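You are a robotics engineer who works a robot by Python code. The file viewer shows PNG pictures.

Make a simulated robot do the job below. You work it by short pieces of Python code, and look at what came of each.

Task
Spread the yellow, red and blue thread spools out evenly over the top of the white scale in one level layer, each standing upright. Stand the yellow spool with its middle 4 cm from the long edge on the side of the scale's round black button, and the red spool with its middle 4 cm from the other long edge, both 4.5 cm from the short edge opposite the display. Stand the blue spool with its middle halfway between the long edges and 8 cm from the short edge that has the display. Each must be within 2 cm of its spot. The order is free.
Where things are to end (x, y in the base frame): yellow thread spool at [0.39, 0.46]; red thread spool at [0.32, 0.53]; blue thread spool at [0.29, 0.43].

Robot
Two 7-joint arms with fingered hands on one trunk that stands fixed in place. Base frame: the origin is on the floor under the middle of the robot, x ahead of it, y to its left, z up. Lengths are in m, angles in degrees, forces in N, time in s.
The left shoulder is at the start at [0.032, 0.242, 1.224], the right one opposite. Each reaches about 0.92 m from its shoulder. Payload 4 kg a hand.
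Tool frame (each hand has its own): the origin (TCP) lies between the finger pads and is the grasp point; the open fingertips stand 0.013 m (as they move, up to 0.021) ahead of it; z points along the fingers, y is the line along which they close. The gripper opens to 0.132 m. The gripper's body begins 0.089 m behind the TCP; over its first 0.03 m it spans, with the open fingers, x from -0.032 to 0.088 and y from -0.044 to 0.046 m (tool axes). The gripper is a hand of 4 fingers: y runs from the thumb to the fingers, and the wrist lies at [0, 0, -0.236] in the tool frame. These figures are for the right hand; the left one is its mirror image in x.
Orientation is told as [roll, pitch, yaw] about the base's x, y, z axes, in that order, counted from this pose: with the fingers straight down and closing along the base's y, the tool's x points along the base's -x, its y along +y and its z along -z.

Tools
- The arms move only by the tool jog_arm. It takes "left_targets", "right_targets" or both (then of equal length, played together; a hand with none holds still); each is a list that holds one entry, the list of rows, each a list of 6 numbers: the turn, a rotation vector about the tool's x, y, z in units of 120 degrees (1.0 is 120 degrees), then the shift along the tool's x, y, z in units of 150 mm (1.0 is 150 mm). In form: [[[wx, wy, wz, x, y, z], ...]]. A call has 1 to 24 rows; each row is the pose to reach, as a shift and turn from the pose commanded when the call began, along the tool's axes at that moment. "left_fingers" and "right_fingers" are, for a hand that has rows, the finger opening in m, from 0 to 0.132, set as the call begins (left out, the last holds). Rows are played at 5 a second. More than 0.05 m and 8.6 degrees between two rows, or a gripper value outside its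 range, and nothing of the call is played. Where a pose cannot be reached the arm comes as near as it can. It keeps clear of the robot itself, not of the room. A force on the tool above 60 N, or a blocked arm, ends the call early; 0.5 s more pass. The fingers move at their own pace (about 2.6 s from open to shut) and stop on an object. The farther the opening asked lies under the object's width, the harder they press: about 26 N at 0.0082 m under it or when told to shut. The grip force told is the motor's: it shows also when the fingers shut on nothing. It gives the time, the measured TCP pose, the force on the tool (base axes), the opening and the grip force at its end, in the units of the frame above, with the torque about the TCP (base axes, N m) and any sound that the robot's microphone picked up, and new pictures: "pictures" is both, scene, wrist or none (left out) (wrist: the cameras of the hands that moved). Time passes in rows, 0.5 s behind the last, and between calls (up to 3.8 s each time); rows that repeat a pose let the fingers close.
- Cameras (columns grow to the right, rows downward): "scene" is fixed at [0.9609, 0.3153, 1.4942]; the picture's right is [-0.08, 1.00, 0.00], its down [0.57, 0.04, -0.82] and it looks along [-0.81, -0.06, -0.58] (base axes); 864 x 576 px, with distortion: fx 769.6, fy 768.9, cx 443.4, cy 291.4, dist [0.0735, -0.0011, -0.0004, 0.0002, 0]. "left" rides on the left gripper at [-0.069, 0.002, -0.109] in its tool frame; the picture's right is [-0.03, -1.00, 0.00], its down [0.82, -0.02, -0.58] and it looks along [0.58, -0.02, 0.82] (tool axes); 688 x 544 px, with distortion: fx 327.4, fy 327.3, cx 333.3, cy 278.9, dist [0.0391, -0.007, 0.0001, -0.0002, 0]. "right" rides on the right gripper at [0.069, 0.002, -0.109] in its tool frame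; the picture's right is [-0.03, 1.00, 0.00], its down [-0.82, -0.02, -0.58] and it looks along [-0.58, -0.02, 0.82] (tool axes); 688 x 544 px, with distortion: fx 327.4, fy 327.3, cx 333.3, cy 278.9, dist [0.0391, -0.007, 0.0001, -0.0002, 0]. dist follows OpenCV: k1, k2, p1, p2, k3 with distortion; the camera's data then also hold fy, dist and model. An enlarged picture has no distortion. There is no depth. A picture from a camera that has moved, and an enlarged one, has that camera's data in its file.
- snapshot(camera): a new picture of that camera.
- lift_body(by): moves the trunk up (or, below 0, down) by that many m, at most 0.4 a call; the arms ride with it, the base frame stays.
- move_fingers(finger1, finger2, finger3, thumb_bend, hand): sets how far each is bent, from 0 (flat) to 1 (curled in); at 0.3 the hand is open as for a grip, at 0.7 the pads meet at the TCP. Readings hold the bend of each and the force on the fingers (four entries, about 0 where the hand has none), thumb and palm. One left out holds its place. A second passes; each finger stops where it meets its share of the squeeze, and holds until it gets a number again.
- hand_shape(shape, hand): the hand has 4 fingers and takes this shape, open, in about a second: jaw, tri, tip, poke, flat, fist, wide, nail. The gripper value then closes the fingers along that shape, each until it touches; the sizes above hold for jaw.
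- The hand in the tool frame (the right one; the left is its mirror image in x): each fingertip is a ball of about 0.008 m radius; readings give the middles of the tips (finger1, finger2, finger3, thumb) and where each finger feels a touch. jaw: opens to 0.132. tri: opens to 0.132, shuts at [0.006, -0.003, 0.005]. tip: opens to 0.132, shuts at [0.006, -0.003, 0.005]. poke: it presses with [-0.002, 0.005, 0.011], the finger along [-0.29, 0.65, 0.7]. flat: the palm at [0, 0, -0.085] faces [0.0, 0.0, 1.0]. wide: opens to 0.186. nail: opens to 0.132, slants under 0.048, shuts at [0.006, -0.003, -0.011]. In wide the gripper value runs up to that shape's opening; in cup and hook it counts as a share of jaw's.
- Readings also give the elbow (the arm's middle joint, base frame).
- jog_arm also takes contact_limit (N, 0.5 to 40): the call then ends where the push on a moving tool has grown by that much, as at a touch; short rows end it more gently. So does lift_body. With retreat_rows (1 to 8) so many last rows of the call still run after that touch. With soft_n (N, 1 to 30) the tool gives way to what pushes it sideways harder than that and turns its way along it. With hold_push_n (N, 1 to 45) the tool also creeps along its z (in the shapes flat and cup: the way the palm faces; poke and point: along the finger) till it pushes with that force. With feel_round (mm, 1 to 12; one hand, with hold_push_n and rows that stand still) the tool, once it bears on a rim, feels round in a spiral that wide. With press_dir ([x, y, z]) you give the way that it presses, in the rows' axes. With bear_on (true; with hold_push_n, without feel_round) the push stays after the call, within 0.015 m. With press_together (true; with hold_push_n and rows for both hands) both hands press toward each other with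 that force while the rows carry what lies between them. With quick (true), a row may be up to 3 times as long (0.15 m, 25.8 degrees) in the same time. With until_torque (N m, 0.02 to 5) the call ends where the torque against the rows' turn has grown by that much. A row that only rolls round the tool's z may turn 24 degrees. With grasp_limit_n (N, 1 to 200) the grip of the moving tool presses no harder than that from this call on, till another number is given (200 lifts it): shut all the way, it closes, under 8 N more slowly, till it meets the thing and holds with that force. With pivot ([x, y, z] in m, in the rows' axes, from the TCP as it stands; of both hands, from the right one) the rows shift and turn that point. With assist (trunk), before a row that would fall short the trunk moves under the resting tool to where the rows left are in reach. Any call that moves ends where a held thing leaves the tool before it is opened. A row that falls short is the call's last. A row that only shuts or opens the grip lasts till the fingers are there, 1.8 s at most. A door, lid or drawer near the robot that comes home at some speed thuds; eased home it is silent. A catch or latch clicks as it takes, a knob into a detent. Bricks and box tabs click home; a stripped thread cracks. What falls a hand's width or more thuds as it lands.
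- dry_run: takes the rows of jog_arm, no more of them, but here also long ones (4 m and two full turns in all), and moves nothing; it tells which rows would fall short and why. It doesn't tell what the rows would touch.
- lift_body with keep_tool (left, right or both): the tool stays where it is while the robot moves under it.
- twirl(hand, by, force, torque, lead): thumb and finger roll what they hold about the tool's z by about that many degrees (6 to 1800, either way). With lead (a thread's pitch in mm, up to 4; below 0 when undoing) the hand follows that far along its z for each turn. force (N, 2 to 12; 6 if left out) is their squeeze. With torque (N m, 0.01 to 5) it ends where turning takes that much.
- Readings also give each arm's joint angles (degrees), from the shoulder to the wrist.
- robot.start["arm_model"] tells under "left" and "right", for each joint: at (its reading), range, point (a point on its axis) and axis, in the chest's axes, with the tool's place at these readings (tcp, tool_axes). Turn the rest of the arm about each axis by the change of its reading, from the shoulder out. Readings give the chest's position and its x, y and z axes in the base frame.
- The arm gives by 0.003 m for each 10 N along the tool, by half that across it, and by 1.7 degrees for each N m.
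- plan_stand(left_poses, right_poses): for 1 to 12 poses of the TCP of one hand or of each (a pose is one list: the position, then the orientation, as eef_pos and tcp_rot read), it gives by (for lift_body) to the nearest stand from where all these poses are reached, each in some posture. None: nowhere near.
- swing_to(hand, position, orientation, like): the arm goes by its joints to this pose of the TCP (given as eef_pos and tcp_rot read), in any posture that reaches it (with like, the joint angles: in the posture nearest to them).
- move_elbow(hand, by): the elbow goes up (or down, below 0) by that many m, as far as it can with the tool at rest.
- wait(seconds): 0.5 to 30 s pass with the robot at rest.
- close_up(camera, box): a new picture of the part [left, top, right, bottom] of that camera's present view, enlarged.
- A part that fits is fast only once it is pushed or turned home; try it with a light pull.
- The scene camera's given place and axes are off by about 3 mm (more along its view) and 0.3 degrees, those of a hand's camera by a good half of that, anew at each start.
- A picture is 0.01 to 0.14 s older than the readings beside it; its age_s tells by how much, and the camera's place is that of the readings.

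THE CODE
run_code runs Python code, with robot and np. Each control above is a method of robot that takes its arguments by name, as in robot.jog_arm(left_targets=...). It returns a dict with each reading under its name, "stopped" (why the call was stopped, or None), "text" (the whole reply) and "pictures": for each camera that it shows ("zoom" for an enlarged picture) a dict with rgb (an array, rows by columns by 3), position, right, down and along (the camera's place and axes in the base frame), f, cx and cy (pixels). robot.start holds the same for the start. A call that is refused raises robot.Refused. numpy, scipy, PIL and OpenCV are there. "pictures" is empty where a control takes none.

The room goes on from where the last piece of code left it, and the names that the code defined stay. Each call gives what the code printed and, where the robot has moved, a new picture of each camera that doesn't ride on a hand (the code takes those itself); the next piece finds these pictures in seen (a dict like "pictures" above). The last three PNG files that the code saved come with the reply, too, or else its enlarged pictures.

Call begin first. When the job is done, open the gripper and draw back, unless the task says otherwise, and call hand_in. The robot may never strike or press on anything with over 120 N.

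Request:
begin()

```text
The code runs in /workdir/runs/start0.
t: 0.0
left_eef_pos: [0.2811, 0.4334, 1.1177]
left_tcp_rot: [0.0, 0.0, 0.1]
left_force: [-0.7, 0.7, -0.3]
left_moment: [0.0, 0.03, -0.03]
left_opening: 0.1318
left_grasp_force: 0.1
left_shape: jaw
left_bend: [0.3, 0.3, 0.3, 0.3]
left_finger forces: [0.1, 0.1, 0.0, 0.0, 0.1, 0.1]
left_fingertips: [[-0.018, 0.0737, 0.0043], [0.0187, 0.0738, 0.0051], [0.018, -0.0739, 0.005], [-0.0178, -0.0741, 0.0048]]
left_joint angles: [32.3, 119.0, -19.4, 130.9, -62.5, 83.4, -63.0]
left_elbow: [-0.0246, 0.5543, 1.3811]
right_eef_pos: [0.4675, 0.0484, 1.1764]
right_tcp_rot: [0.0, 0.1, 0.1]
right_force: [-0.1, -0.4, -0.3]
right_moment: [0.02, -0.01, -0.01]
right_opening: 0.1317
right_grasp_force: 0.1
right_shape: jaw
right_bend: [0.3, 0.3, 0.3, 0.3]
right_finger forces: [0.1, 0.0, 0.0, 0.0, 0.0, 0.1]
right_fingertips: [[0.0169, 0.0745, 0.0053], [-0.0179, 0.0742, 0.005], [-0.018, -0.0737, 0.0049], [0.0178, -0.074, 0.0044]]
right_joint angles: [98.8, 3.4, -65.7, 81.0, 92.5, -115.2, -10.6]
right_elbow: [0.3857, -0.2327, 1.2733]
trunk travel left (down, up): [-0.45, 0.305]
chest position: [0.0133, 0.0001, 1.2223]
chest axes: [[0.9988, 0.0004, -0.0481], [-0.0004, 1.0, -0.0001], [0.0481, 0.0001, 0.9988]]
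at 0 s; pictures: scene
```

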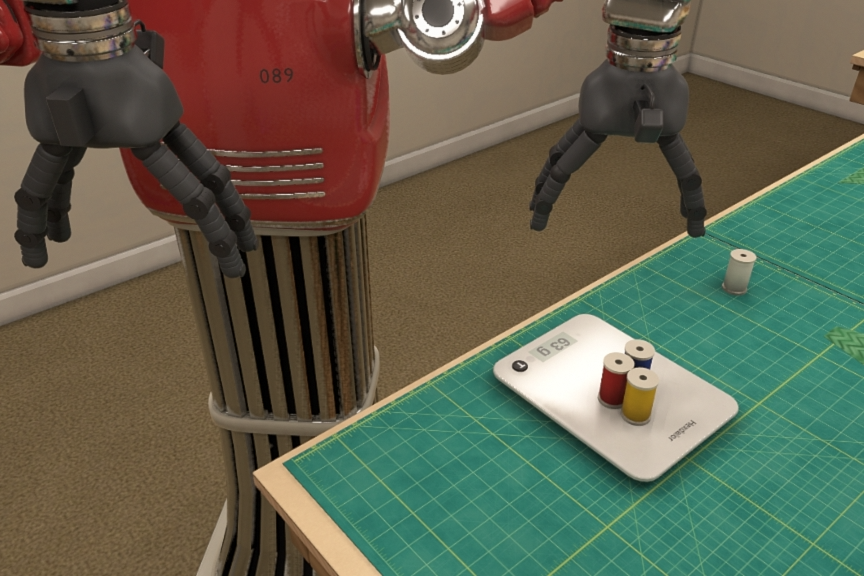

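```python
from PIL import Image
import cv2
print(robot.start.keys())
print(robot.start["arm_model"])
def save(p,name,scale=1):
    im=Image.fromarray(p['rgb'])
    if scale!=1: im=im.resize((int(im.width*scale),int(im.height*scale)),Image.LANCZOS)
    im.save(name)
def info(p): print({k:(np.round(v,4).tolist() if k!='rgb' and not isinstance(v,str) else (v if k!='rgb' else v.shape)) for k,v in p.items()})
r=robot.close_up(camera="scene",box=[480,290,760,490]); z1=r['pictures']['zoom']; info(z1); save(z1,'z1.png')
r=robot.snapshot(camera="left"); l1=r['pictures']['left']; info(l1); save(l1,'l1.png')
r=robot.close_up(camera="scene",box=[570,325,690,435]); z2=r['pictures']['zoom']; info(z2); save(z2,'z2.png')
info(robot.start['pictures']['scene'])
```

```text
dict_keys(['stopped', 'text', 't', 'left_eef_pos', 'left_tcp_rot', 'left_force', 'left_moment', 'left_opening', 'left_grasp_force', 'left_shape', 'left_bend', 'left_finger forces', 'left_fingertips', 'left_joint angles', 'left_elbow', 'right_eef_pos', 'right_tcp_rot', 'right_force', 'right_moment', 'right_opening', 'right_grasp_force', 'right_shape', 'right_bend', 'right_finger forces', 'right_fingertips', 'right_joint angles', 'right_elbow', 'trunk travel left (down, up)', 'chest position', 'chest axes', 'pictures', 'arm_model'])
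{'left': {'at': [32.35, 118.97, -19.43, 130.9, -62.54, 83.43, -62.99], 'range': [[-66.0, 170.0], [-23.0, 147.0], [-147.0, 147.0], [2.0, 144.0], [-164.0, 164.0], [-115.0, 115.0], [-172.0, 172.0]], 'point': [[0.0191, 0.1703, 0.0015], [0.0191, 0.2423, 0.0015], [-0.0084, 0.3351, 0.0449], [-0.0432, 0.5566, 0.1541], [0.0629, 0.5332, 0.1614], [0.2603, 0.4331, 0.1455], [0.263, 0.433, 0.0905]], 'axis': [[0.0, -1.0, -0.0001], [0.8445, 0.0, 0.5356], [0.2594, -0.8749, -0.409], [0.161, 0.4568, -0.8749], [-0.8896, 0.4511, 0.0718], [0.4535, 0.891, 0.0217], [-0.048, 0.0001, 0.9988]], 'slides': [False, False, False, False, False, False, False], 'tcp': [0.2717, 0.433, -0.0906], 'tool_axes': [[-0.9988, -0.0001, -0.048], [-0.0001, 1.0, -0.0001], [0.048, -0.0001, -0.9988]]}, 'right': {'at': [98.81, 3.39, -65.74, 81.01, 92.54, -115.2, -10.56], 'range': [[-66.0, 170.0], [-23.0, 147.0], [-147.0, 147.0], [2.0, 144.0], [-164.0, 164.0], [-115.0, 115.0], [-172.0, 172.0]], 'point': [[0.0191, -0.1705, 0.0015], [0.0191, -0.2425, 0.0015], [0.1238, -0.2488, 0.0177], [0.3676, -0.2353, 0.0685], [0.4128, -0.1486, 0.1164], [0.4449, 0.0488, 0.2126], [0.4475, 0.0488, 0.1576]], 'axis': [[0.0, -1.0, -0.0001], [0.1537, 0.0001, -0.9881], [0.9864, -0.0592, 0.1535], [-0.1642, -0.4101, 0.8971], [0.1445, 0.8897, 0.4332], [0.9821, -0.1823, 0.047], [0.0478, 0.0, -0.9989]], 'slides': [False, False, False, False, False, False, False], 'tcp': [0.4561, 0.0488, -0.0235], 'tool_axes': [[-0.9989, -0.001, -0.0478], [-0.001, 1.0, 0.0], [0.0478, 0.0, -0.9989]]}}
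{'position': [0.9609, 0.3153, 1.4942], 'right': [-0.0759, 0.9971, 0.0], 'down': [0.5745, 0.0437, -0.8174], 'along': [-0.815, -0.0621, -0.5761], 'f': 2225.0, 'cx': -72.9, 'cy': 3.9, 'age_s': 0.049, 'rgb': (576, 864, 3)}
{'position': [0.3511, 0.4347, 1.2284], 'right': [0.0256, -0.9997, -0.0004], 'down': [-0.8153, -0.0211, 0.5786], 'along': [-0.5784, -0.0146, -0.8156], 'f': 327.4, 'cx': 333.3, 'cy': 278.9, 'fy': 327.3, 'dist': [0.0391, -0.007, 0.0001, -0.0002, 0.0], 'model': 'radial', 'age_s': 0.037, 'rgb': (544, 688, 3)}
{'position': [0.9609, 0.3153, 1.4942], 'right': [-0.0759, 0.9971, 0.0], 'down': [0.5745, 0.0437, -0.8174], 'along': [-0.815, -0.0621, -0.5761], 'f': 4042.8, 'cx': -541.8, 'cy': -175.7, 'age_s': 0.049, 'rgb': (576, 864, 3)}
{'position': [0.9609, 0.3153, 1.4942], 'right': [-0.0759, 0.9971, 0.0], 'down': [0.5745, 0.0437, -0.8174], 'along': [-0.815, -0.0621, -0.5761], 'f': 769.6, 'cx': 443.4, 'cy': 291.4, 'fy': 768.9, 'dist': [0.0735, -0.0011, -0.0004, 0.0002, 0.0], 'model': 'radial', 'age_s': 0.049, 'rgb': (576, 864, 3)}
at 0 s; pictures: z1.png, l1.png, z2.png
```

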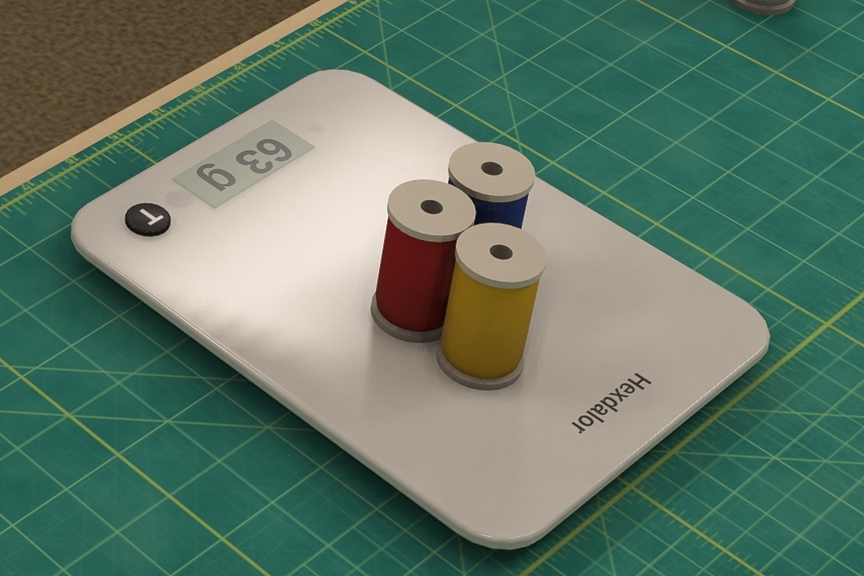

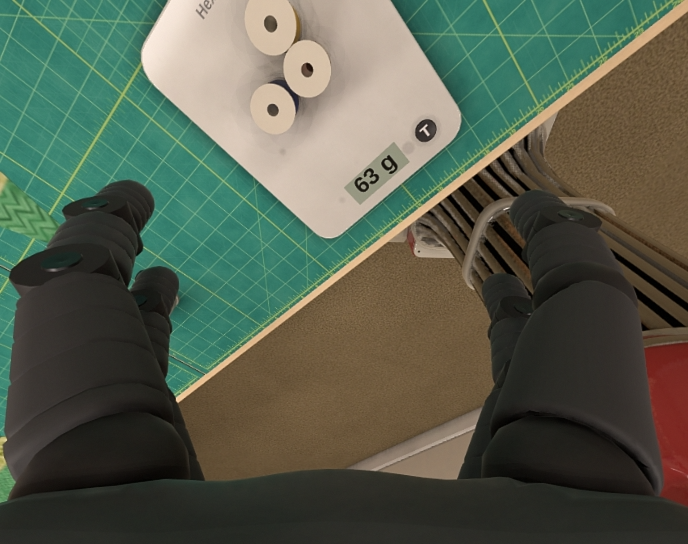

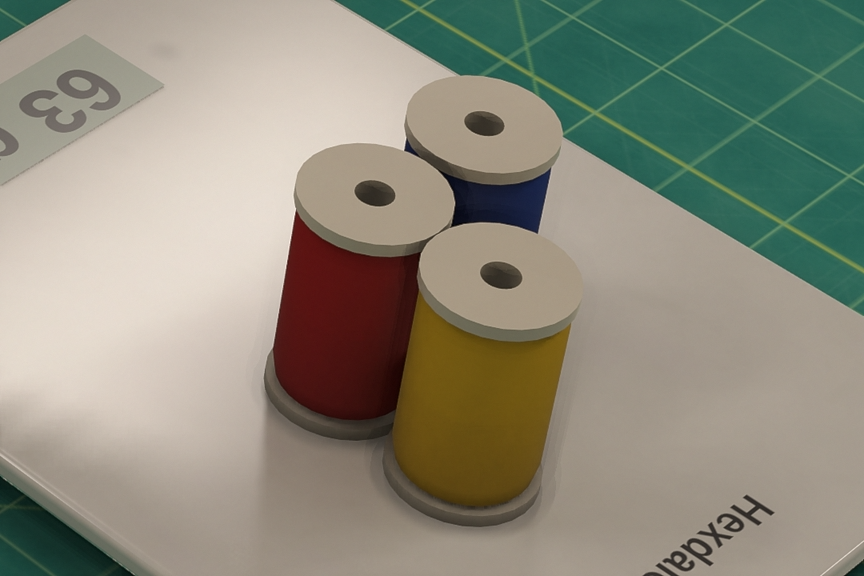

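```python
def ray(p,u,v):
    f=p['f']; fy=p.get('fy',f)
    if 'dist' in p and p['dist'] is not None:
        K=np.array([[f,0,p['cx']],[0,fy,p['cy']],[0,0,1.]])
        x,y=cv2.undistortPoints(np.array([[[u,v]]],float),K,np.array(p['dist'],float))[0,0]
    else:
        x=(u-p['cx'])/f; y=(v-p['cy'])/fy
    d=x*np.array(p['right'])+y*np.array(p['down'])+np.array(p['along'])
    return np.array(p['position'],float), d/np.linalg.norm(d)
def tri(*obs):
    A=np.zeros((3,3)); b=np.zeros(3); R=[]
    for p,u,v in obs:
        o,d=ray(p,u,v); M=np.eye(3)-np.outer(d,d); A+=M; b+=M@o; R.append((o,M))
    X=np.linalg.solve(A,b)
    return X,[round(float(np.linalg.norm(M@(X-o))),4) for o,M in R]
def onz(p,u,v,z):
    o,d=ray(p,u,v); return o+d*(z-o[2])/d[2]
def proj(p,X):
    X=np.atleast_2d(X)-np.array(p['position'])
    c=np.stack([X@np.array(p['right']),X@np.array(p['down']),X@np.array(p['along'])],1)
    f=p['f']; fy=p.get('fy',f)
    K=np.array([[f,0,p['cx']],[0,fy,p['cy']],[0,0,1.]])
    d=np.array(p['dist'],float) if p.get('dist') is not None else np.zeros(5)
    return cv2.projectPoints(c,np.zeros(3),np.zeros(3),K,d)[0][:,0]
np.set_printoptions(precision=4,suppress=True)
print('yellow',tri((z2,501,275),(l1,270,24)))
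print('red',tri((z2,375,193),(l1,307,69)))
print('blue',tri((z2,484,123),(l1,273,110)))
print('button',tri((z1,148,218),(l1,426,130)))
print('dispcorner',tri((z1,274,120),(l1,363,205)),tri((z1,315,147),(l1,344,186)),tri((z1,215,208),(l1,392,143)),tri((z1,173,180),(l1,410,160)))
r=robot.close_up(camera="left",box=[130,0,470,260]); lz=r['pictures']['zoom']; info(lz); save(lz,'lz.png')
```

```text
yellow (array([0.3588, 0.4725, 0.9729]), [0.0009, 0.0009])
red (array([0.3369, 0.4506, 0.9735]), [0.0009, 0.0009])
blue (array([0.3127, 0.4749, 0.9732]), [0.0007, 0.0007])
button (array([0.2927, 0.3524, 0.9232]), [0.0014, 0.0014])
dispcorner (array([0.2246, 0.403 , 0.9228]), [0.0007, 0.0007]) (array([0.2426, 0.4206, 0.9231]), [0.0013, 0.0013]) (array([0.281 , 0.3793, 0.9202]), [0.0016, 0.0016]) (array([0.2677, 0.3622, 0.9226]), [0.001, 0.001])
{'position': [0.3511, 0.4347, 1.2284], 'right': [0.0256, -0.9997, -0.0004], 'down': [-0.8153, -0.0211, 0.5786], 'along': [-0.5784, -0.0146, -0.8156], 'f': 669.8, 'cx': 410.0, 'cy': 560.0, 'age_s': 0.037, 'rgb': (541, 688, 3)}
at 0 s; pictures: lz.png
```

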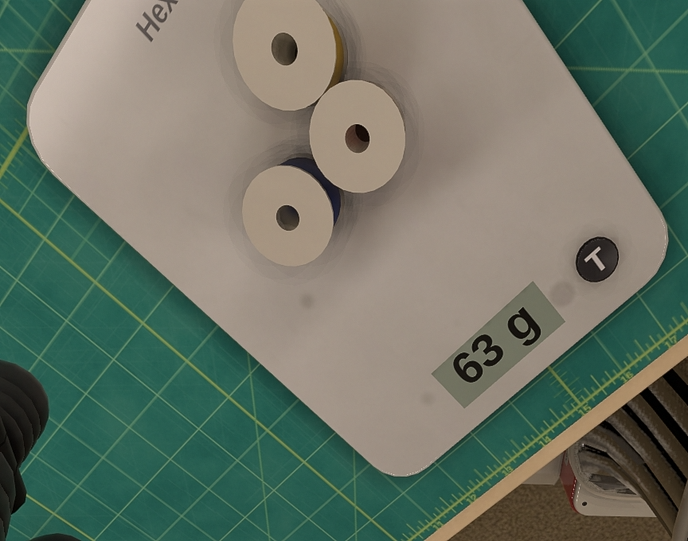

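```python
def ortho(p,z,x0=0.15,x1=0.50,y0=0.28,y1=0.63,res=0.0004,marks=()):
    xs=np.arange(x1,x0,-res); ys=np.arange(y1,y0,-res)
    Xg,Yg=np.meshgrid(xs,ys,indexing='ij')
    P=np.stack([Xg.ravel(),Yg.ravel(),np.full(Xg.size,z)],1)
    X=P-np.array(p['position'])
    c=np.stack([X@np.array(p['right']),X@np.array(p['down']),X@np.array(p['along'])],1)
    x=c[:,0]/c[:,2]; y=c[:,1]/c[:,2]
    if p.get('dist') is not None:
        k1,k2,p1,p2,k3=p['dist']; r2=x*x+y*y; s=1+k1*r2+k2*r2*r2
        x,y=x*s+2*p1*x*y+p2*(r2+2*x*x), y*s+p1*(r2+2*y*y)+2*p2*x*y
    u=(x*p['f']+p['cx']).reshape(Xg.shape).astype(np.float32); v=(y*p.get('fy',p['f'])+p['cy']).reshape(Xg.shape).astype(np.float32)
    im=cv2.remap(p['rgb'],u,v,cv2.INTER_LINEAR).copy()
    for gx in np.arange(np.ceil(x0/0.05)*0.05,x1,0.05):
        rr=int(round((x1-gx)/res)); cv2.line(im,(0,rr),(15,rr),(255,0,0),1); cv2.putText(im,f"x{gx:.2f}",(18,rr+4),0,0.4,(255,255,255),1)
    for gy in np.arange(np.ceil(y0/0.05)*0.05,y1,0.05):
        cc=int(round((y1-gy)/res)); cv2.line(im,(cc,0),(cc,15),(255,0,0),1); cv2.putText(im,f"y{gy:.2f}",(cc-15,28),0,0.4,(255,255,255),1)
    for m in marks:
        cv2.circle(im,(int(round((y1-m[1])/res)),int(round((x1-m[0])/res))),int((m[2] if len(m)>2 else 0.002)/res),(255,0,255),1)
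    return im
goals={'y':(0.39,0.46),'r':(0.32,0.53),'b':(0.29,0.43)}
Image.fromarray(ortho(z1,0.921,marks=list(goals.values()))).save('o1.png')
Image.fromarray(ortho(l1,0.921,marks=list(goals.values()))).save('o2.png')
```

```text
at 0 s; pictures: o1.png, o2.png
```

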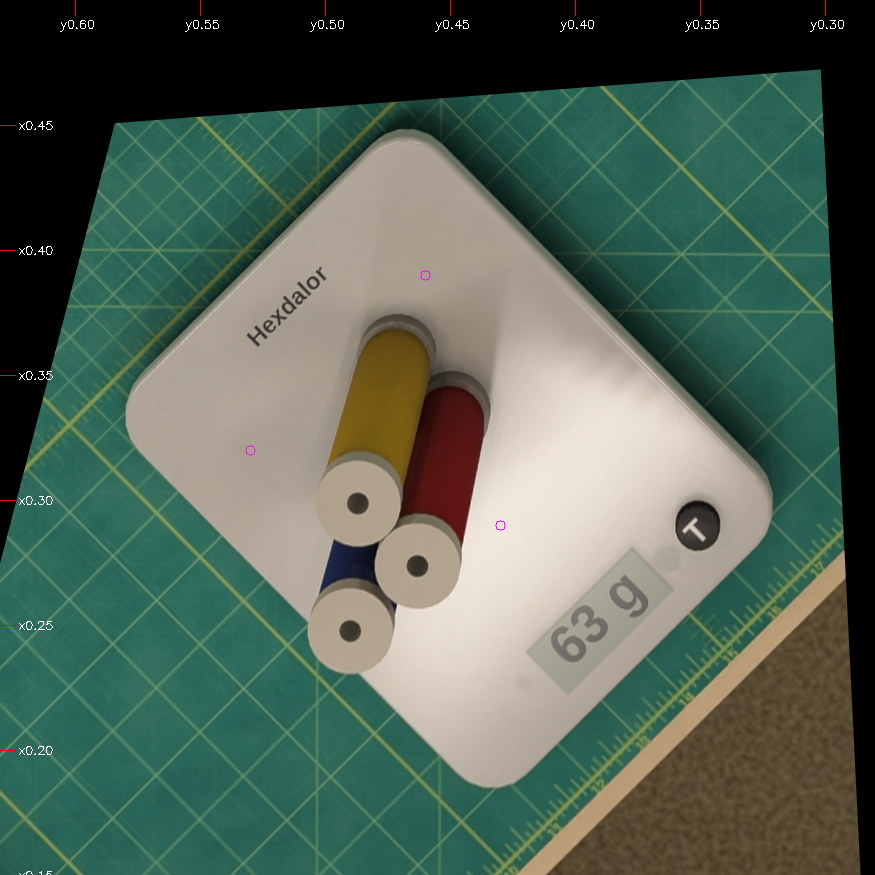

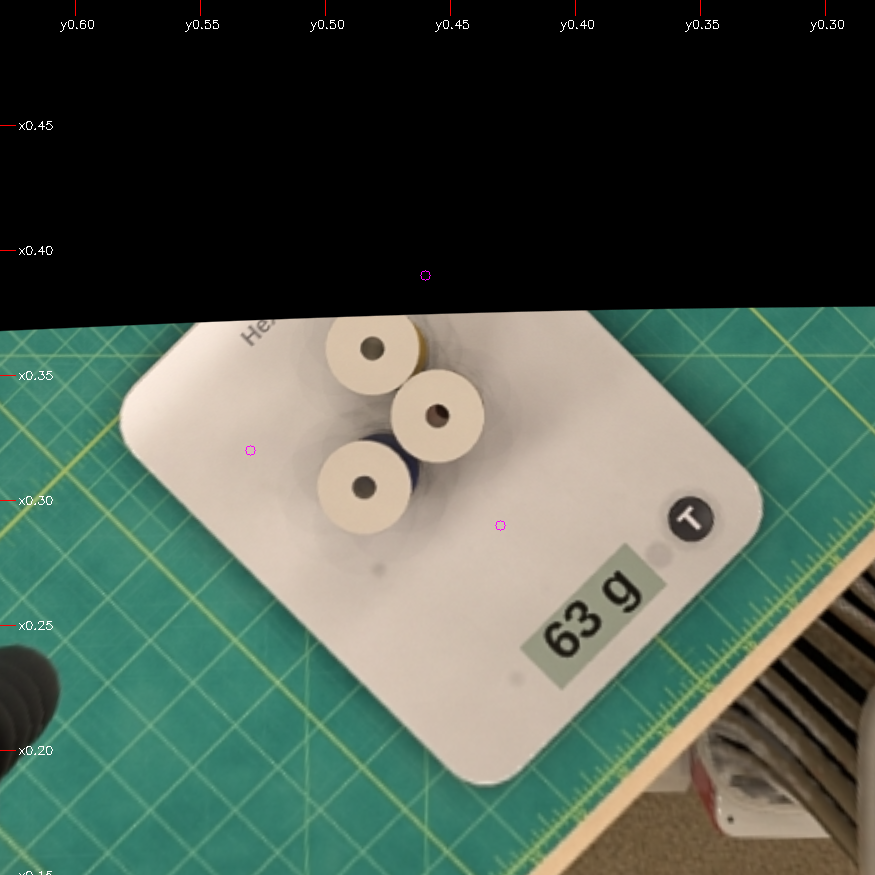

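```python
from scipy.spatial.transform import Rotation as Rot
def show(r,keys=('t','stopped','left_eef_pos','left_tcp_rot','left_force','left_opening','left_grasp_force','left_bend','left_finger forces','left_fingertips','left_joint angles')):
    for k in keys:
        if k in r: print(k,r[k])
r=robot.hand_shape(shape="tip",hand="left"); print(r['text'])
r=robot.jog_arm(left_targets=[[[0]*6]*6],left_fingers=0.046,pictures="both"); show(r)
save(r['pictures']['left'],'l.png')
rz=robot.close_up(camera="scene",box=[480,30,780,280]); save(rz['pictures']['zoom'],'z.png')
```

```text
t: 0.9
left_eef_pos: [0.2796, 0.4334, 1.1171]
left_tcp_rot: [0.0, 0.1, 0.1]
left_force: [-0.6, 0.1, -0.2]
left_moment: [0.0, 0.0, 0.0]
left_opening: 0.1318
left_grasp_force: 0.0
left_shape: tip
left_bend: [0.3, 0.3, 0.3, 0.3]
left_finger forces: [0.0, 0.0, 0.0, 0.0, 0.0, 0.1]
left_fingertips: [[-0.018, 0.0737, 0.0043], [0.0187, 0.0738, 0.0051], [0.018, -0.0739, 0.005], [-0.0178, -0.0741, 0.0048]]
left_joint angles: [32.4, 119.0, -19.6, 131.0, -62.6, 83.4, -63.0]
left_elbow: [-0.0246, 0.5543, 1.3811]
right_eef_pos: [0.4683, 0.0492, 1.1758]
right_tcp_rot: [0.0, 0.1, 0.1]
right_force: [0.5, 0.4, 0.3]
right_moment: [0.03, 0.03, 0.02]
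right_opening: 0.1317
right_grasp_force: 0.0
right_shape: jaw
right_bend: [0.3, 0.3, 0.3, 0.3]
right_finger forces: [0.0, 0.1, 0.1, 0.0, 0.1, 0.0]
right_fingertips: [[0.0169, 0.0745, 0.0053], [-0.0179, 0.0742, 0.005], [-0.018, -0.0737, 0.0049], [0.0178, -0.074, 0.0044]]
right_joint angles: [98.7, 3.4, -65.8, 81.1, 92.5, -115.2, -10.5]
right_elbow: [0.3835, -0.2337, 1.2723]
trunk travel left (down, up): [-0.45, 0.305]
chest position: [0.0133, 0.0001, 1.2223]
chest axes: [[0.9988, 0.0004, -0.0481], [-0.0004, 1.0, -0.0001], [0.0481, 0.0001, 0.9988]]
t 4.6
stopped None
left_eef_pos [0.2795, 0.4333, 1.1193]
left_tcp_rot [0.0, 0.1, 0.1]
left_force [-0.1, -0.3, 0.5]
left_opening 0.0448
left_grasp_force 0.0
left_bend [0.56, 0.56, 0.56, 0.56]
left_finger forces [0.0, 0.1, 0.0, 0.1, 0.0, 0.0]
left_fingertips [[-0.0177, 0.0302, 0.0052], [0.0176, 0.0311, 0.0053], [0.018, -0.031, 0.0043], [-0.0177, -0.0311, 0.0057]]
left_joint angles [32.5, 119.1, -19.4, 130.9, -62.3, 83.6, -63.1]
at 5 s; pictures: scene, l.png, z.png
```

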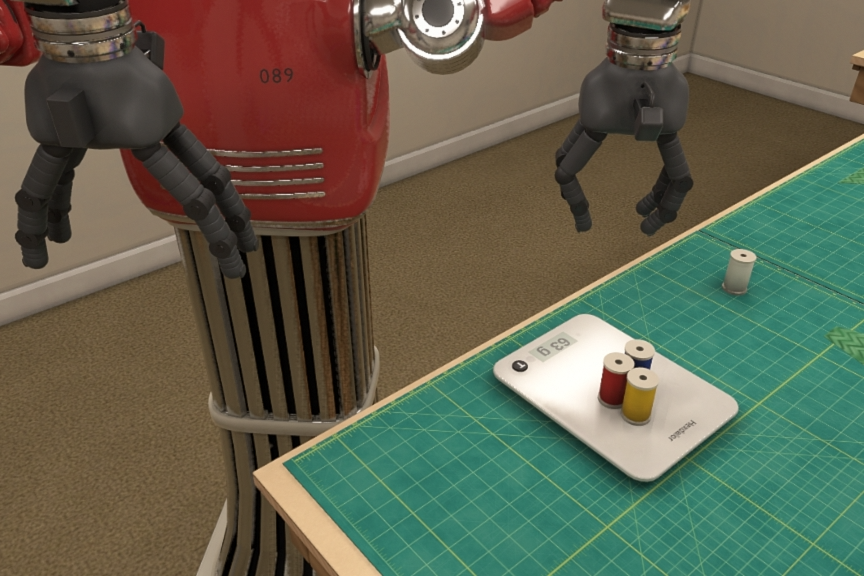

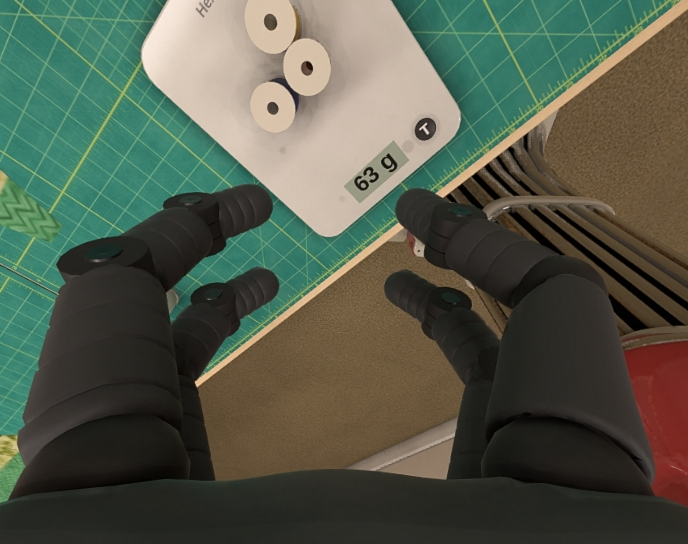

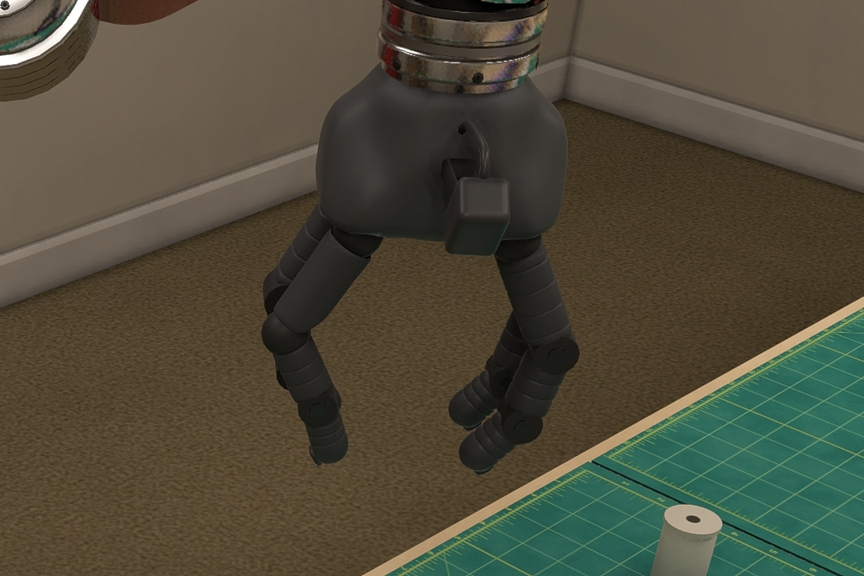

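```python
for sh in ('tip','tri','nail'):
    robot.hand_shape(shape=sh,hand="left")
    for o in (0.03,0.0):
        r=robot.jog_arm(left_targets=[[[0]*6]*3],left_fingers=o,pictures="wrist",grasp_limit_n=5); print(sh,o); show(r,('t','left_opening','left_bend','left_fingertips','left_finger forces'))
        if o==0.03: save(r['pictures']['left'],f'l_{sh}.png')
```

```text
tip 0.03
t 7.9
left_opening 0.0299
left_bend [0.61, 0.61, 0.61, 0.61]
left_fingertips [[-0.0182, 0.0233, 0.0052], [0.0184, 0.023, 0.0049], [0.0176, -0.0231, 0.0048], [-0.0172, -0.0234, 0.0056]]
left_finger forces [0.1, 0.0, 0.0, 0.0, 0.0, 0.0]
tip 0.0
t 9.7
left_opening 0.0001
left_bend [0.7, 0.71, 0.7, 0.7]
left_fingertips [[-0.0184, 0.0075, 0.0051], [0.0188, 0.0047, 0.0063], [0.0186, -0.0072, 0.0055], [-0.0177, -0.0055, 0.0049]]
left_finger forces [0.0, 0.0, 0.0, 0.1, 0.0, 0.1]
tri 0.03
t 13.6
left_opening 0.0292
left_bend [0.61, 0.61, 0.61, 0.61]
left_fingertips [[-0.0178, 0.023, 0.0048], [0.0175, 0.0233, 0.0052], [0.0177, -0.0226, 0.0051], [-0.0184, -0.0233, 0.0049]]
left_finger forces [0.2, 0.0, 0.0, 0.1, 0.0, 0.0]
tri 0.0
t 15.4
left_opening 0.0
left_bend [0.71, 0.71, 0.71, 0.7]
left_fingertips [[-0.0179, 0.0059, 0.0064], [0.0182, 0.0064, 0.0045], [0.0184, -0.0063, 0.005], [-0.0182, -0.0047, 0.0057]]
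left_finger forces [0.0, 0.0, 0.0, 0.0, 0.0, 0.1]
nail 0.03
t 18.9
left_opening 0.0307
left_bend [0.66, 0.65, 0.66, 0.51]
left_fingertips [[-0.0184, 0.0227, -0.0111], [0.0187, 0.0233, -0.0109], [0.018, -0.0229, -0.0103], [-0.0183, -0.0229, -0.0105]]
left_finger forces [0.0, 0.0, 0.0, 0.0, 0.1, 0.0]
nail 0.0
t 21.0
left_opening 0.0001
left_bend [0.76, 0.75, 0.75, 0.86]
left_fingertips [[-0.0176, 0.0042, -0.011], [0.019, 0.0058, -0.0104], [0.018, -0.0067, -0.0098], [-0.0184, -0.0067, -0.0111]]
left_finger forces [0.1, 0.1, 0.0, 0.1, 0.0, 0.1]
at 21 s; pictures: scene, l_tip.png, l_tri.png, l_nail.png
```

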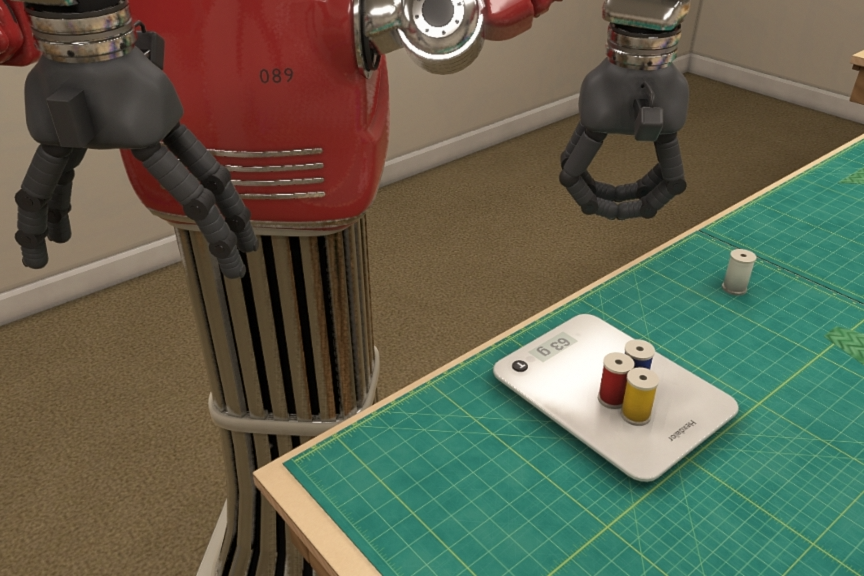

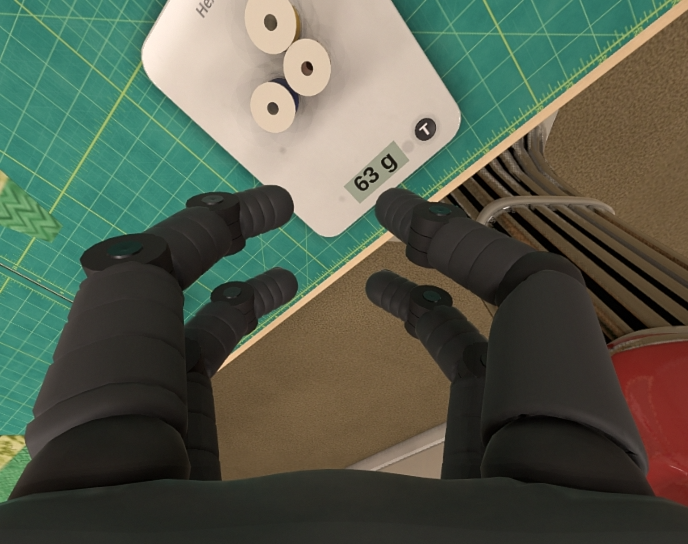

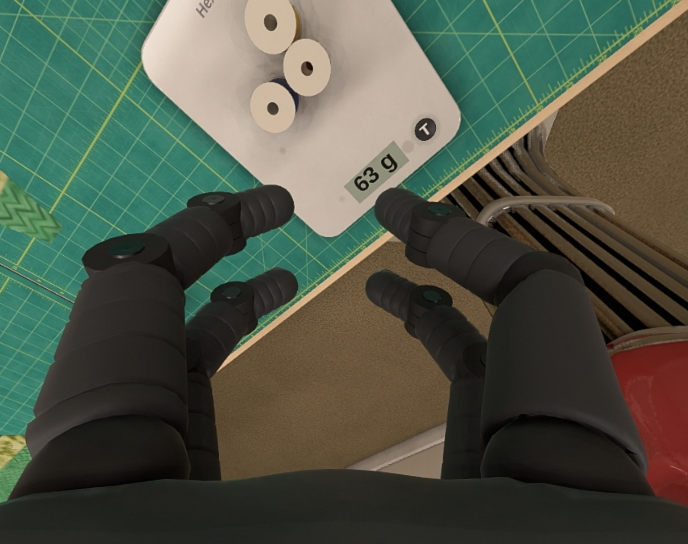

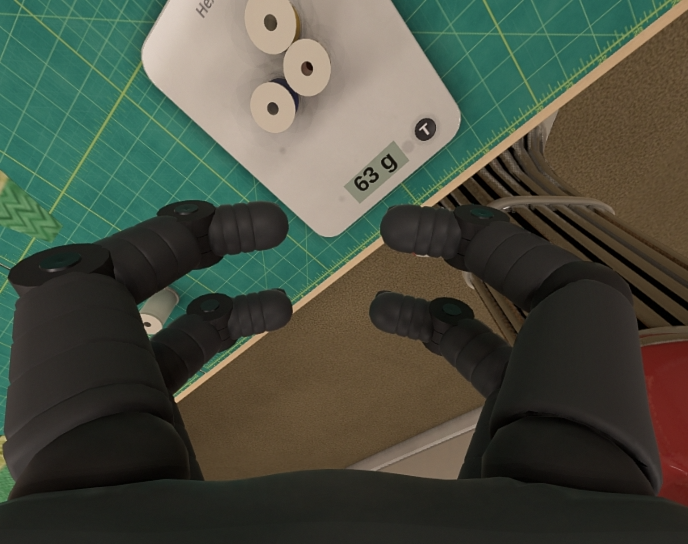

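```python
R0=np.diag([-1.,1,-1])
def Rof(rpy): return Rot.from_euler('xyz',rpy,degrees=True).as_matrix()@R0
cmd={'p':np.array([0.2801,0.4334,1.118]),'R':Rof([0,0.05,0.1])}
last={}
def rows_to(p,rpy,step=0.02,astep=6,hold=1):
    p=np.array(p,float); R=Rof(rpy)
    d=cmd['R'].T@(p-cmd['p']); w=Rot.from_matrix(cmd['R'].T@R).as_rotvec(degrees=True)
    n=int(max(1,np.ceil(np.linalg.norm(d)/step),np.ceil(np.linalg.norm(w)/astep)))
    rows=[list(np.r_[w*k/n/120,d*k/n/0.15]) for k in range(1,n+1)]
    rows+= [rows[-1]]*hold
    return [[float(x) for x in r] for r in rows],p,R
def go(p,yaw,step=0.02,astep=6,hold=1,**kw):
    rows,p,R=rows_to(p,[0,0,yaw],step,astep,hold)
    assert len(rows)<=24,len(rows)
    r=robot.jog_arm(left_targets=[rows],**kw)
    if r['stopped']:
        print('STOPPED',r['stopped']); cmd['p']=np.array(r['left_eef_pos']); cmd['R']=Rof(r['left_tcp_rot'])
    else: cmd['p']=p; cmd['R']=R
    last['r']=r
    print('cmd',p,yaw,'meas',r['left_eef_pos'],r['left_tcp_rot'],'F',r['left_force'],'open',r['left_opening'],'grip',r['left_grasp_force'],r['left_finger forces'])
    return r
def tcp_for(xy,z,yaw,px):
    R=Rof([0,0,yaw]); return np.array([xy[0],xy[1],z])-R@np.array([px,0,0])
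def tipsW(r):
    return np.array(r['left_eef_pos'])+np.array(r['left_fingertips'])@Rof(r['left_tcp_rot']).T
robot.hand_shape(shape='jaw',hand='left')
Y=np.array([0.3588,0.4725]); RD=np.array([0.3369,0.4506]); B=np.array([0.3127,0.4749])
p=tcp_for(Y,1.02,32,0.018)
print(robot.dry_run(left_targets=[rows_to(p,[0,0,32])[0]])['text'])
for pp,yy in [(tcp_for(Y,0.963,32,0.018),32),(tcp_for(B,0.963,-35,-0.018),-35),(tcp_for(goals['b'],0.963,20,-0.018),20),(tcp_for(goals['r'],0.963,20,0),20)]:
    print(robot.dry_run(left_targets=[rows_to(pp,[0,0,yy])[0]])['text'])
```

```text
every row is in reach
left fingertips at the last pose, as now bent (base frame): [[0.352, 0.551, 1.015], [0.32, 0.534, 1.015], [0.396, 0.412, 1.015], [0.428, 0.429, 1.015]]
every row is in reach
left fingertips at the last pose, as now bent (base frame): [[0.352, 0.552, 0.958], [0.32, 0.534, 0.958], [0.397, 0.411, 0.958], [0.428, 0.429, 0.958]]
every row is in reach
left fingertips at the last pose, as now bent (base frame): [[0.354, 0.533, 0.958], [0.325, 0.555, 0.958], [0.242, 0.436, 0.958], [0.271, 0.415, 0.958]]
every row is in reach
left fingertips at the last pose, as now bent (base frame): [[0.266, 0.497, 0.958], [0.231, 0.486, 0.958], [0.281, 0.35, 0.958], [0.315, 0.361, 0.958]]
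every row is in reach
left fingertips at the last pose, as now bent (base frame): [[0.313, 0.603, 0.958], [0.279, 0.592, 0.958], [0.328, 0.456, 0.958], [0.362, 0.467, 0.958]]
at 22 s; pictures: scene
```

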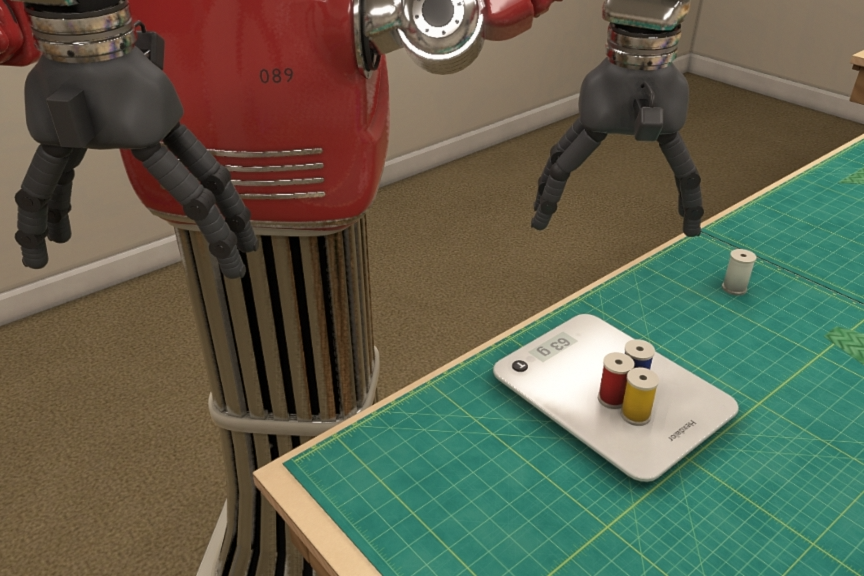

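```python
r=go(tcp_for(Y,1.02,32,0.018),32,left_fingers=0.044,hold=3,pictures='wrist')
l2=r['pictures']['left']; save(l2,'l.png'); info(l2); show(r)
uv=proj(l2,[[*Y,0.973],[*RD,0.973],[*B,0.973]]); print(uv)
c=uv.mean(0)
lz2=robot.close_up(camera='left',box=[int(c[0]-130),int(c[1]-100),int(c[0]+130),int(c[1]+110)])['pictures']['zoom']; save(lz2,'lz.png'); info(lz2)
print(proj(lz2,[[*Y,0.973],[*RD,0.973],[*B,0.973]]))
```

```text
cmd [0.3741 0.482  1.02  ] 32 meas [0.3723, 0.4819, 1.0205] [-0.2, 0.2, 32.0] F [-0.2, 0.5, 0.7] open 0.0429 grip 0.1 [0.1, 0.1, 0.0, 0.0, 0.0, 0.0]
{'position': [0.4313, 0.5198, 1.1312], 'right': [0.5515, -0.8341, 0.0025], 'down': [-0.68, -0.4478, 0.5806], 'along': [-0.4831, -0.3219, -0.8142], 'f': 327.4, 'cx': 333.3, 'cy': 278.9, 'fy': 327.3, 'dist': [0.0391, -0.007, 0.0001, -0.0002, 0.0], 'model': 'radial', 'age_s': 0.043, 'rgb': (544, 688, 3)}
t 24.6
stopped None
left_eef_pos [0.3723, 0.4819, 1.0205]
left_tcp_rot [-0.2, 0.2, 32.0]
left_force [-0.2, 0.5, 0.7]
left_opening 0.0429
left_grasp_force 0.1
left_bend [0.57, 0.57, 0.57, 0.57]
left_finger forces [0.1, 0.1, 0.0, 0.0, 0.0, 0.0]
left_fingertips [[-0.0181, 0.0303, 0.0043], [0.0188, 0.0292, 0.0053], [0.018, -0.0305, 0.0052], [-0.0179, -0.0302, 0.0056]]
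left_joint angles [-0.1, 108.8, -4.8, 114.8, -75.5, 75.4, -35.4]
[[331.6044 239.8172]
 [342.0603 284.4396]
 [286.9718 293.444 ]]
{'position': [0.4313, 0.5198, 1.1312], 'right': [0.5515, -0.8341, 0.0025], 'down': [-0.68, -0.4478, 0.5806], 'along': [-0.4831, -0.3219, -0.8142], 'f': 847.6, 'cx': 377.7, 'cy': 275.6, 'age_s': 0.043, 'rgb': (541, 688, 3)}
[[373.3151 174.4412]
 [400.3787 289.9453]
 [257.8757 313.2277]]
at 25 s; pictures: scene, l.png, lz.png
```

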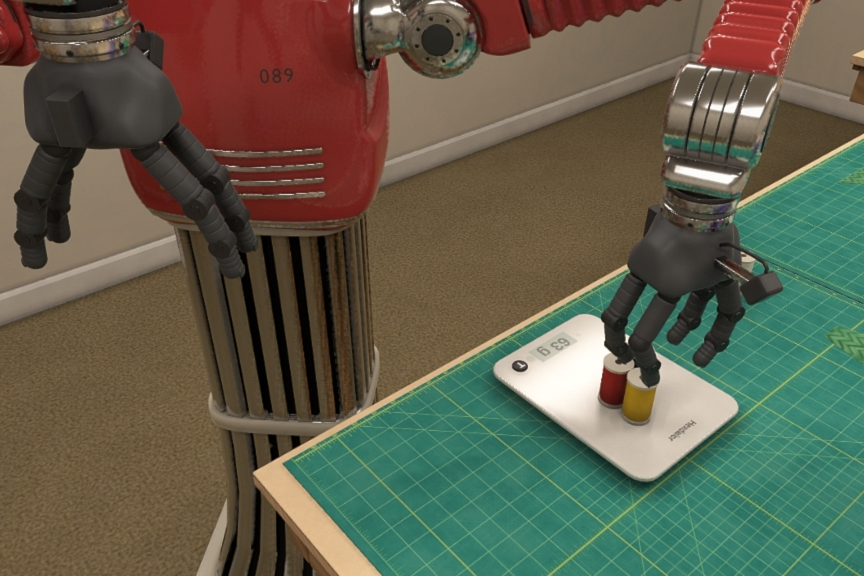

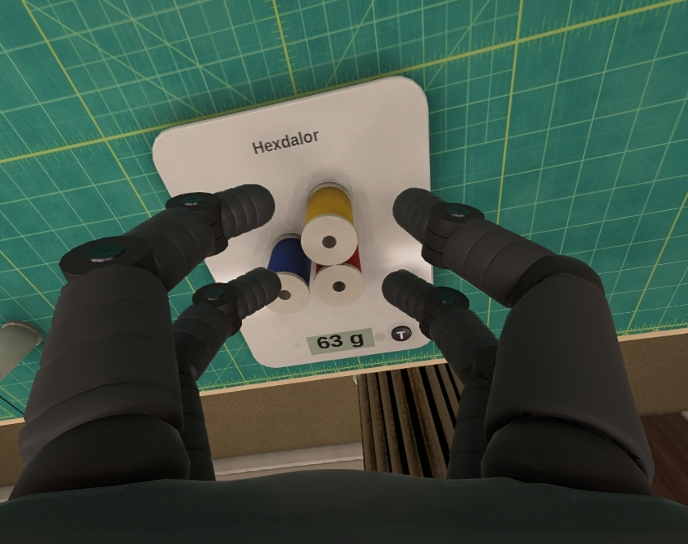

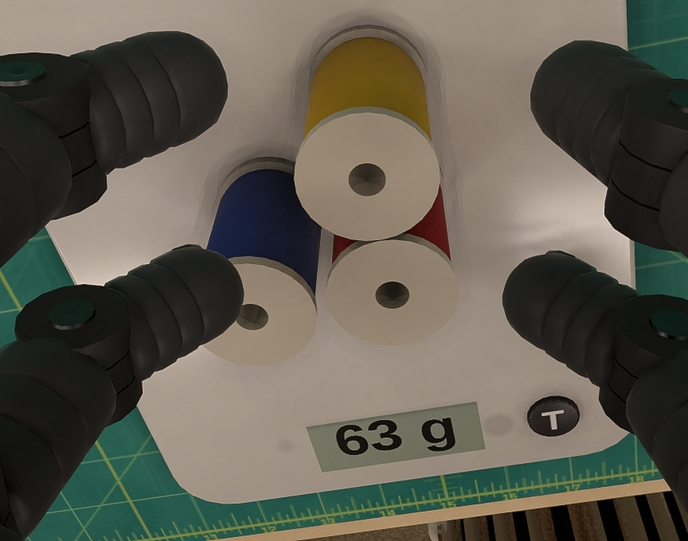

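```python
for n,a,b,c in [('y',(501,275),(284,48),(367,180)),('r',(375,193),(357,138),(392,295)),('b',(484,123),(288,218),(251,317))]:
    print(n,'all',tri((z2,*a),(lz,*b),(lz2,*c)),'wrist',tri((lz,*b),(lz2,*c)),'onz',onz(lz2,*c,0.973))
print('button',tri((lz,597,259),(lz2,553,414)))
T=tipsW(r); print(T)
im=lz2['rgb'].copy()
for t in T:
    u,v=proj(lz2,t)[0]; dist=np.linalg.norm(t-np.array(lz2['position']))
    cv2.circle(im,(int(u),int(v)),int(lz2['f']*0.008/dist),(255,255,0),1)
Image.fromarray(im).save('lz.png')
Image.fromarray(ortho(l2,0.921,marks=list(goals.values()))).save('o2.png')
Image.fromarray(ortho(lz2,0.973,x0=0.28,x1=0.40,y0=0.41,y1=0.53,res=0.0002)).save('o1.png')
```

```text
y all (array([0.3583, 0.4726, 0.9731]), [0.0011, 0.0011, 0.0013]) wrist (array([0.3587, 0.4733, 0.9758]), [0.0006, 0.0006]) onz [0.357  0.4729 0.973 ]
r all (array([0.3358, 0.451 , 0.973 ]), [0.0011, 0.001, 0.0011]) wrist (array([0.3364, 0.4519, 0.9751]), [0.0006, 0.0006]) onz [0.3346 0.4514 0.973 ]
b all (array([0.3121, 0.4753, 0.9731]), [0.001, 0.0008, 0.0011]) wrist (array([0.3127, 0.4758, 0.9749]), [0.0006, 0.0006]) onz [0.3108 0.4757 0.973 ]
button (array([0.2923, 0.3543, 0.9222]), [0.0007, 0.0007])
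[[0.3716 0.5172 1.016 ]
 [0.3409 0.4967 1.0152]
 [0.3732 0.4465 1.0155]
 [0.4035 0.4657 1.0149]]
at 25 s; pictures: lz.png, o2.png, o1.png
```

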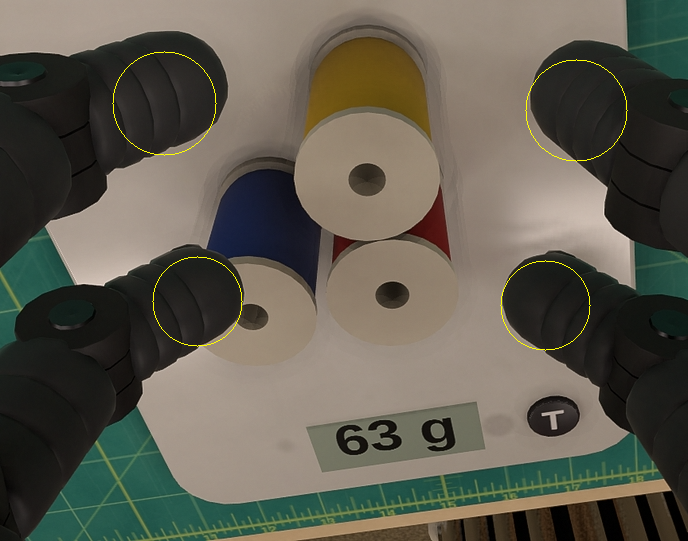

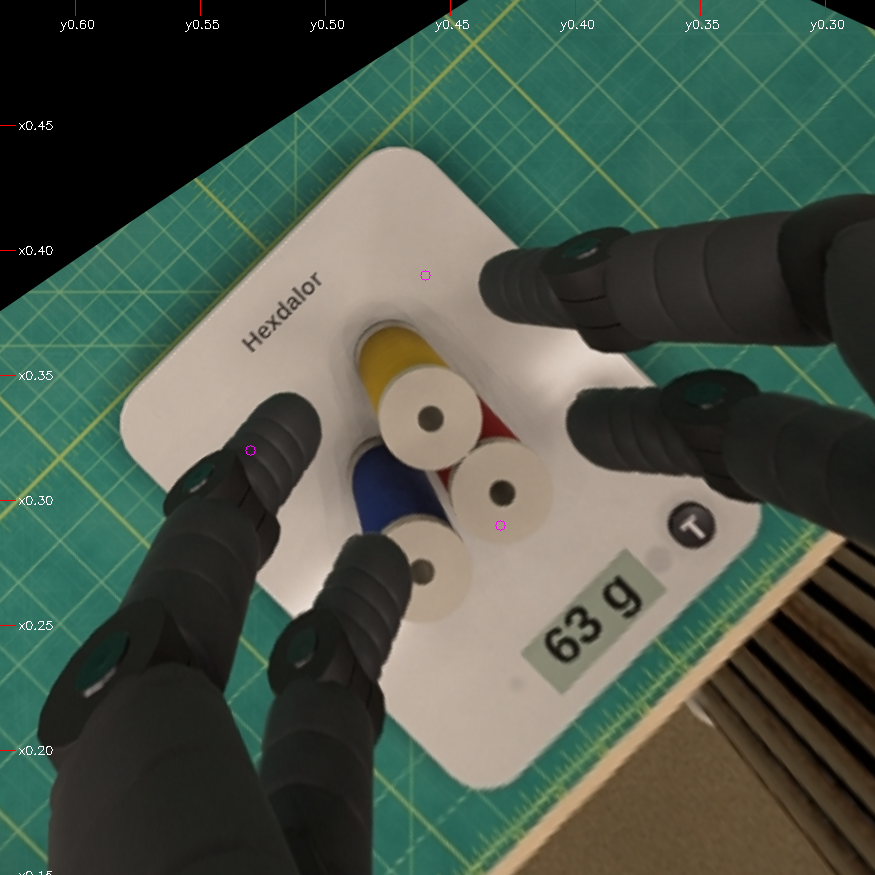

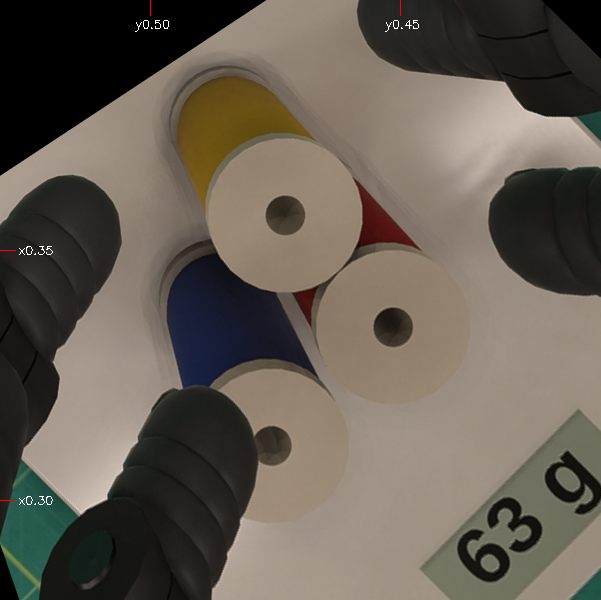

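```python
Y=np.array([0.3575,0.4725]); RD=np.array([0.3352,0.451]); B=np.array([0.3115,0.4753])
def look(pts,name='lz.png',w=120,h=100):
    l=robot.snapshot(camera='left')['pictures']['left']
    c=proj(l,pts).mean(0)
    z=robot.close_up(camera='left',box=[int(c[0]-w),int(c[1]-h),int(c[0]+w),int(c[1]+h)])['pictures']['zoom']; save(z,name); return z
def slook(box=(520,270,760,460),name='z.png'):
    z=robot.close_up(camera='scene',box=list(box))['pictures']['zoom']; save(z,name); return z
r=go(tcp_for(Y,0.995,32,0.018),32,step=0.01,hold=1)
r=go(tcp_for(Y,0.979,32,0.018),32,step=0.005,hold=2,contact_limit=3)
lz3=look([[*Y,0.974]]); z3=slook()
print(tipsW(r)); print(proj(lz3,[[*Y,0.974]]))
```

```text
cmd [0.3728 0.482  0.995 ] 32 meas [0.3732, 0.481, 0.9969] [-0.2, 0.3, 32.0] F [0.3, 0.3, -0.2] open 0.0429 grip 0.0 [0.0, 0.0, 0.1, 0.0, 0.0, 0.0]
cmd [0.3728 0.482  0.979 ] 32 meas [0.3732, 0.4801, 0.98] [-0.2, 0.3, 32.0] F [0.1, 0.1, -0.5] open 0.0429 grip 0.2 [0.0, 0.0, 0.1, 0.0, 0.1, 0.1]
[[0.3725 0.5154 0.9755]
 [0.3418 0.4949 0.9747]
 [0.3741 0.4447 0.975 ]
 [0.4044 0.4639 0.9744]]
[[345.9701 271.453 ]]
at 27 s; pictures: scene, lz.png, z.png
```

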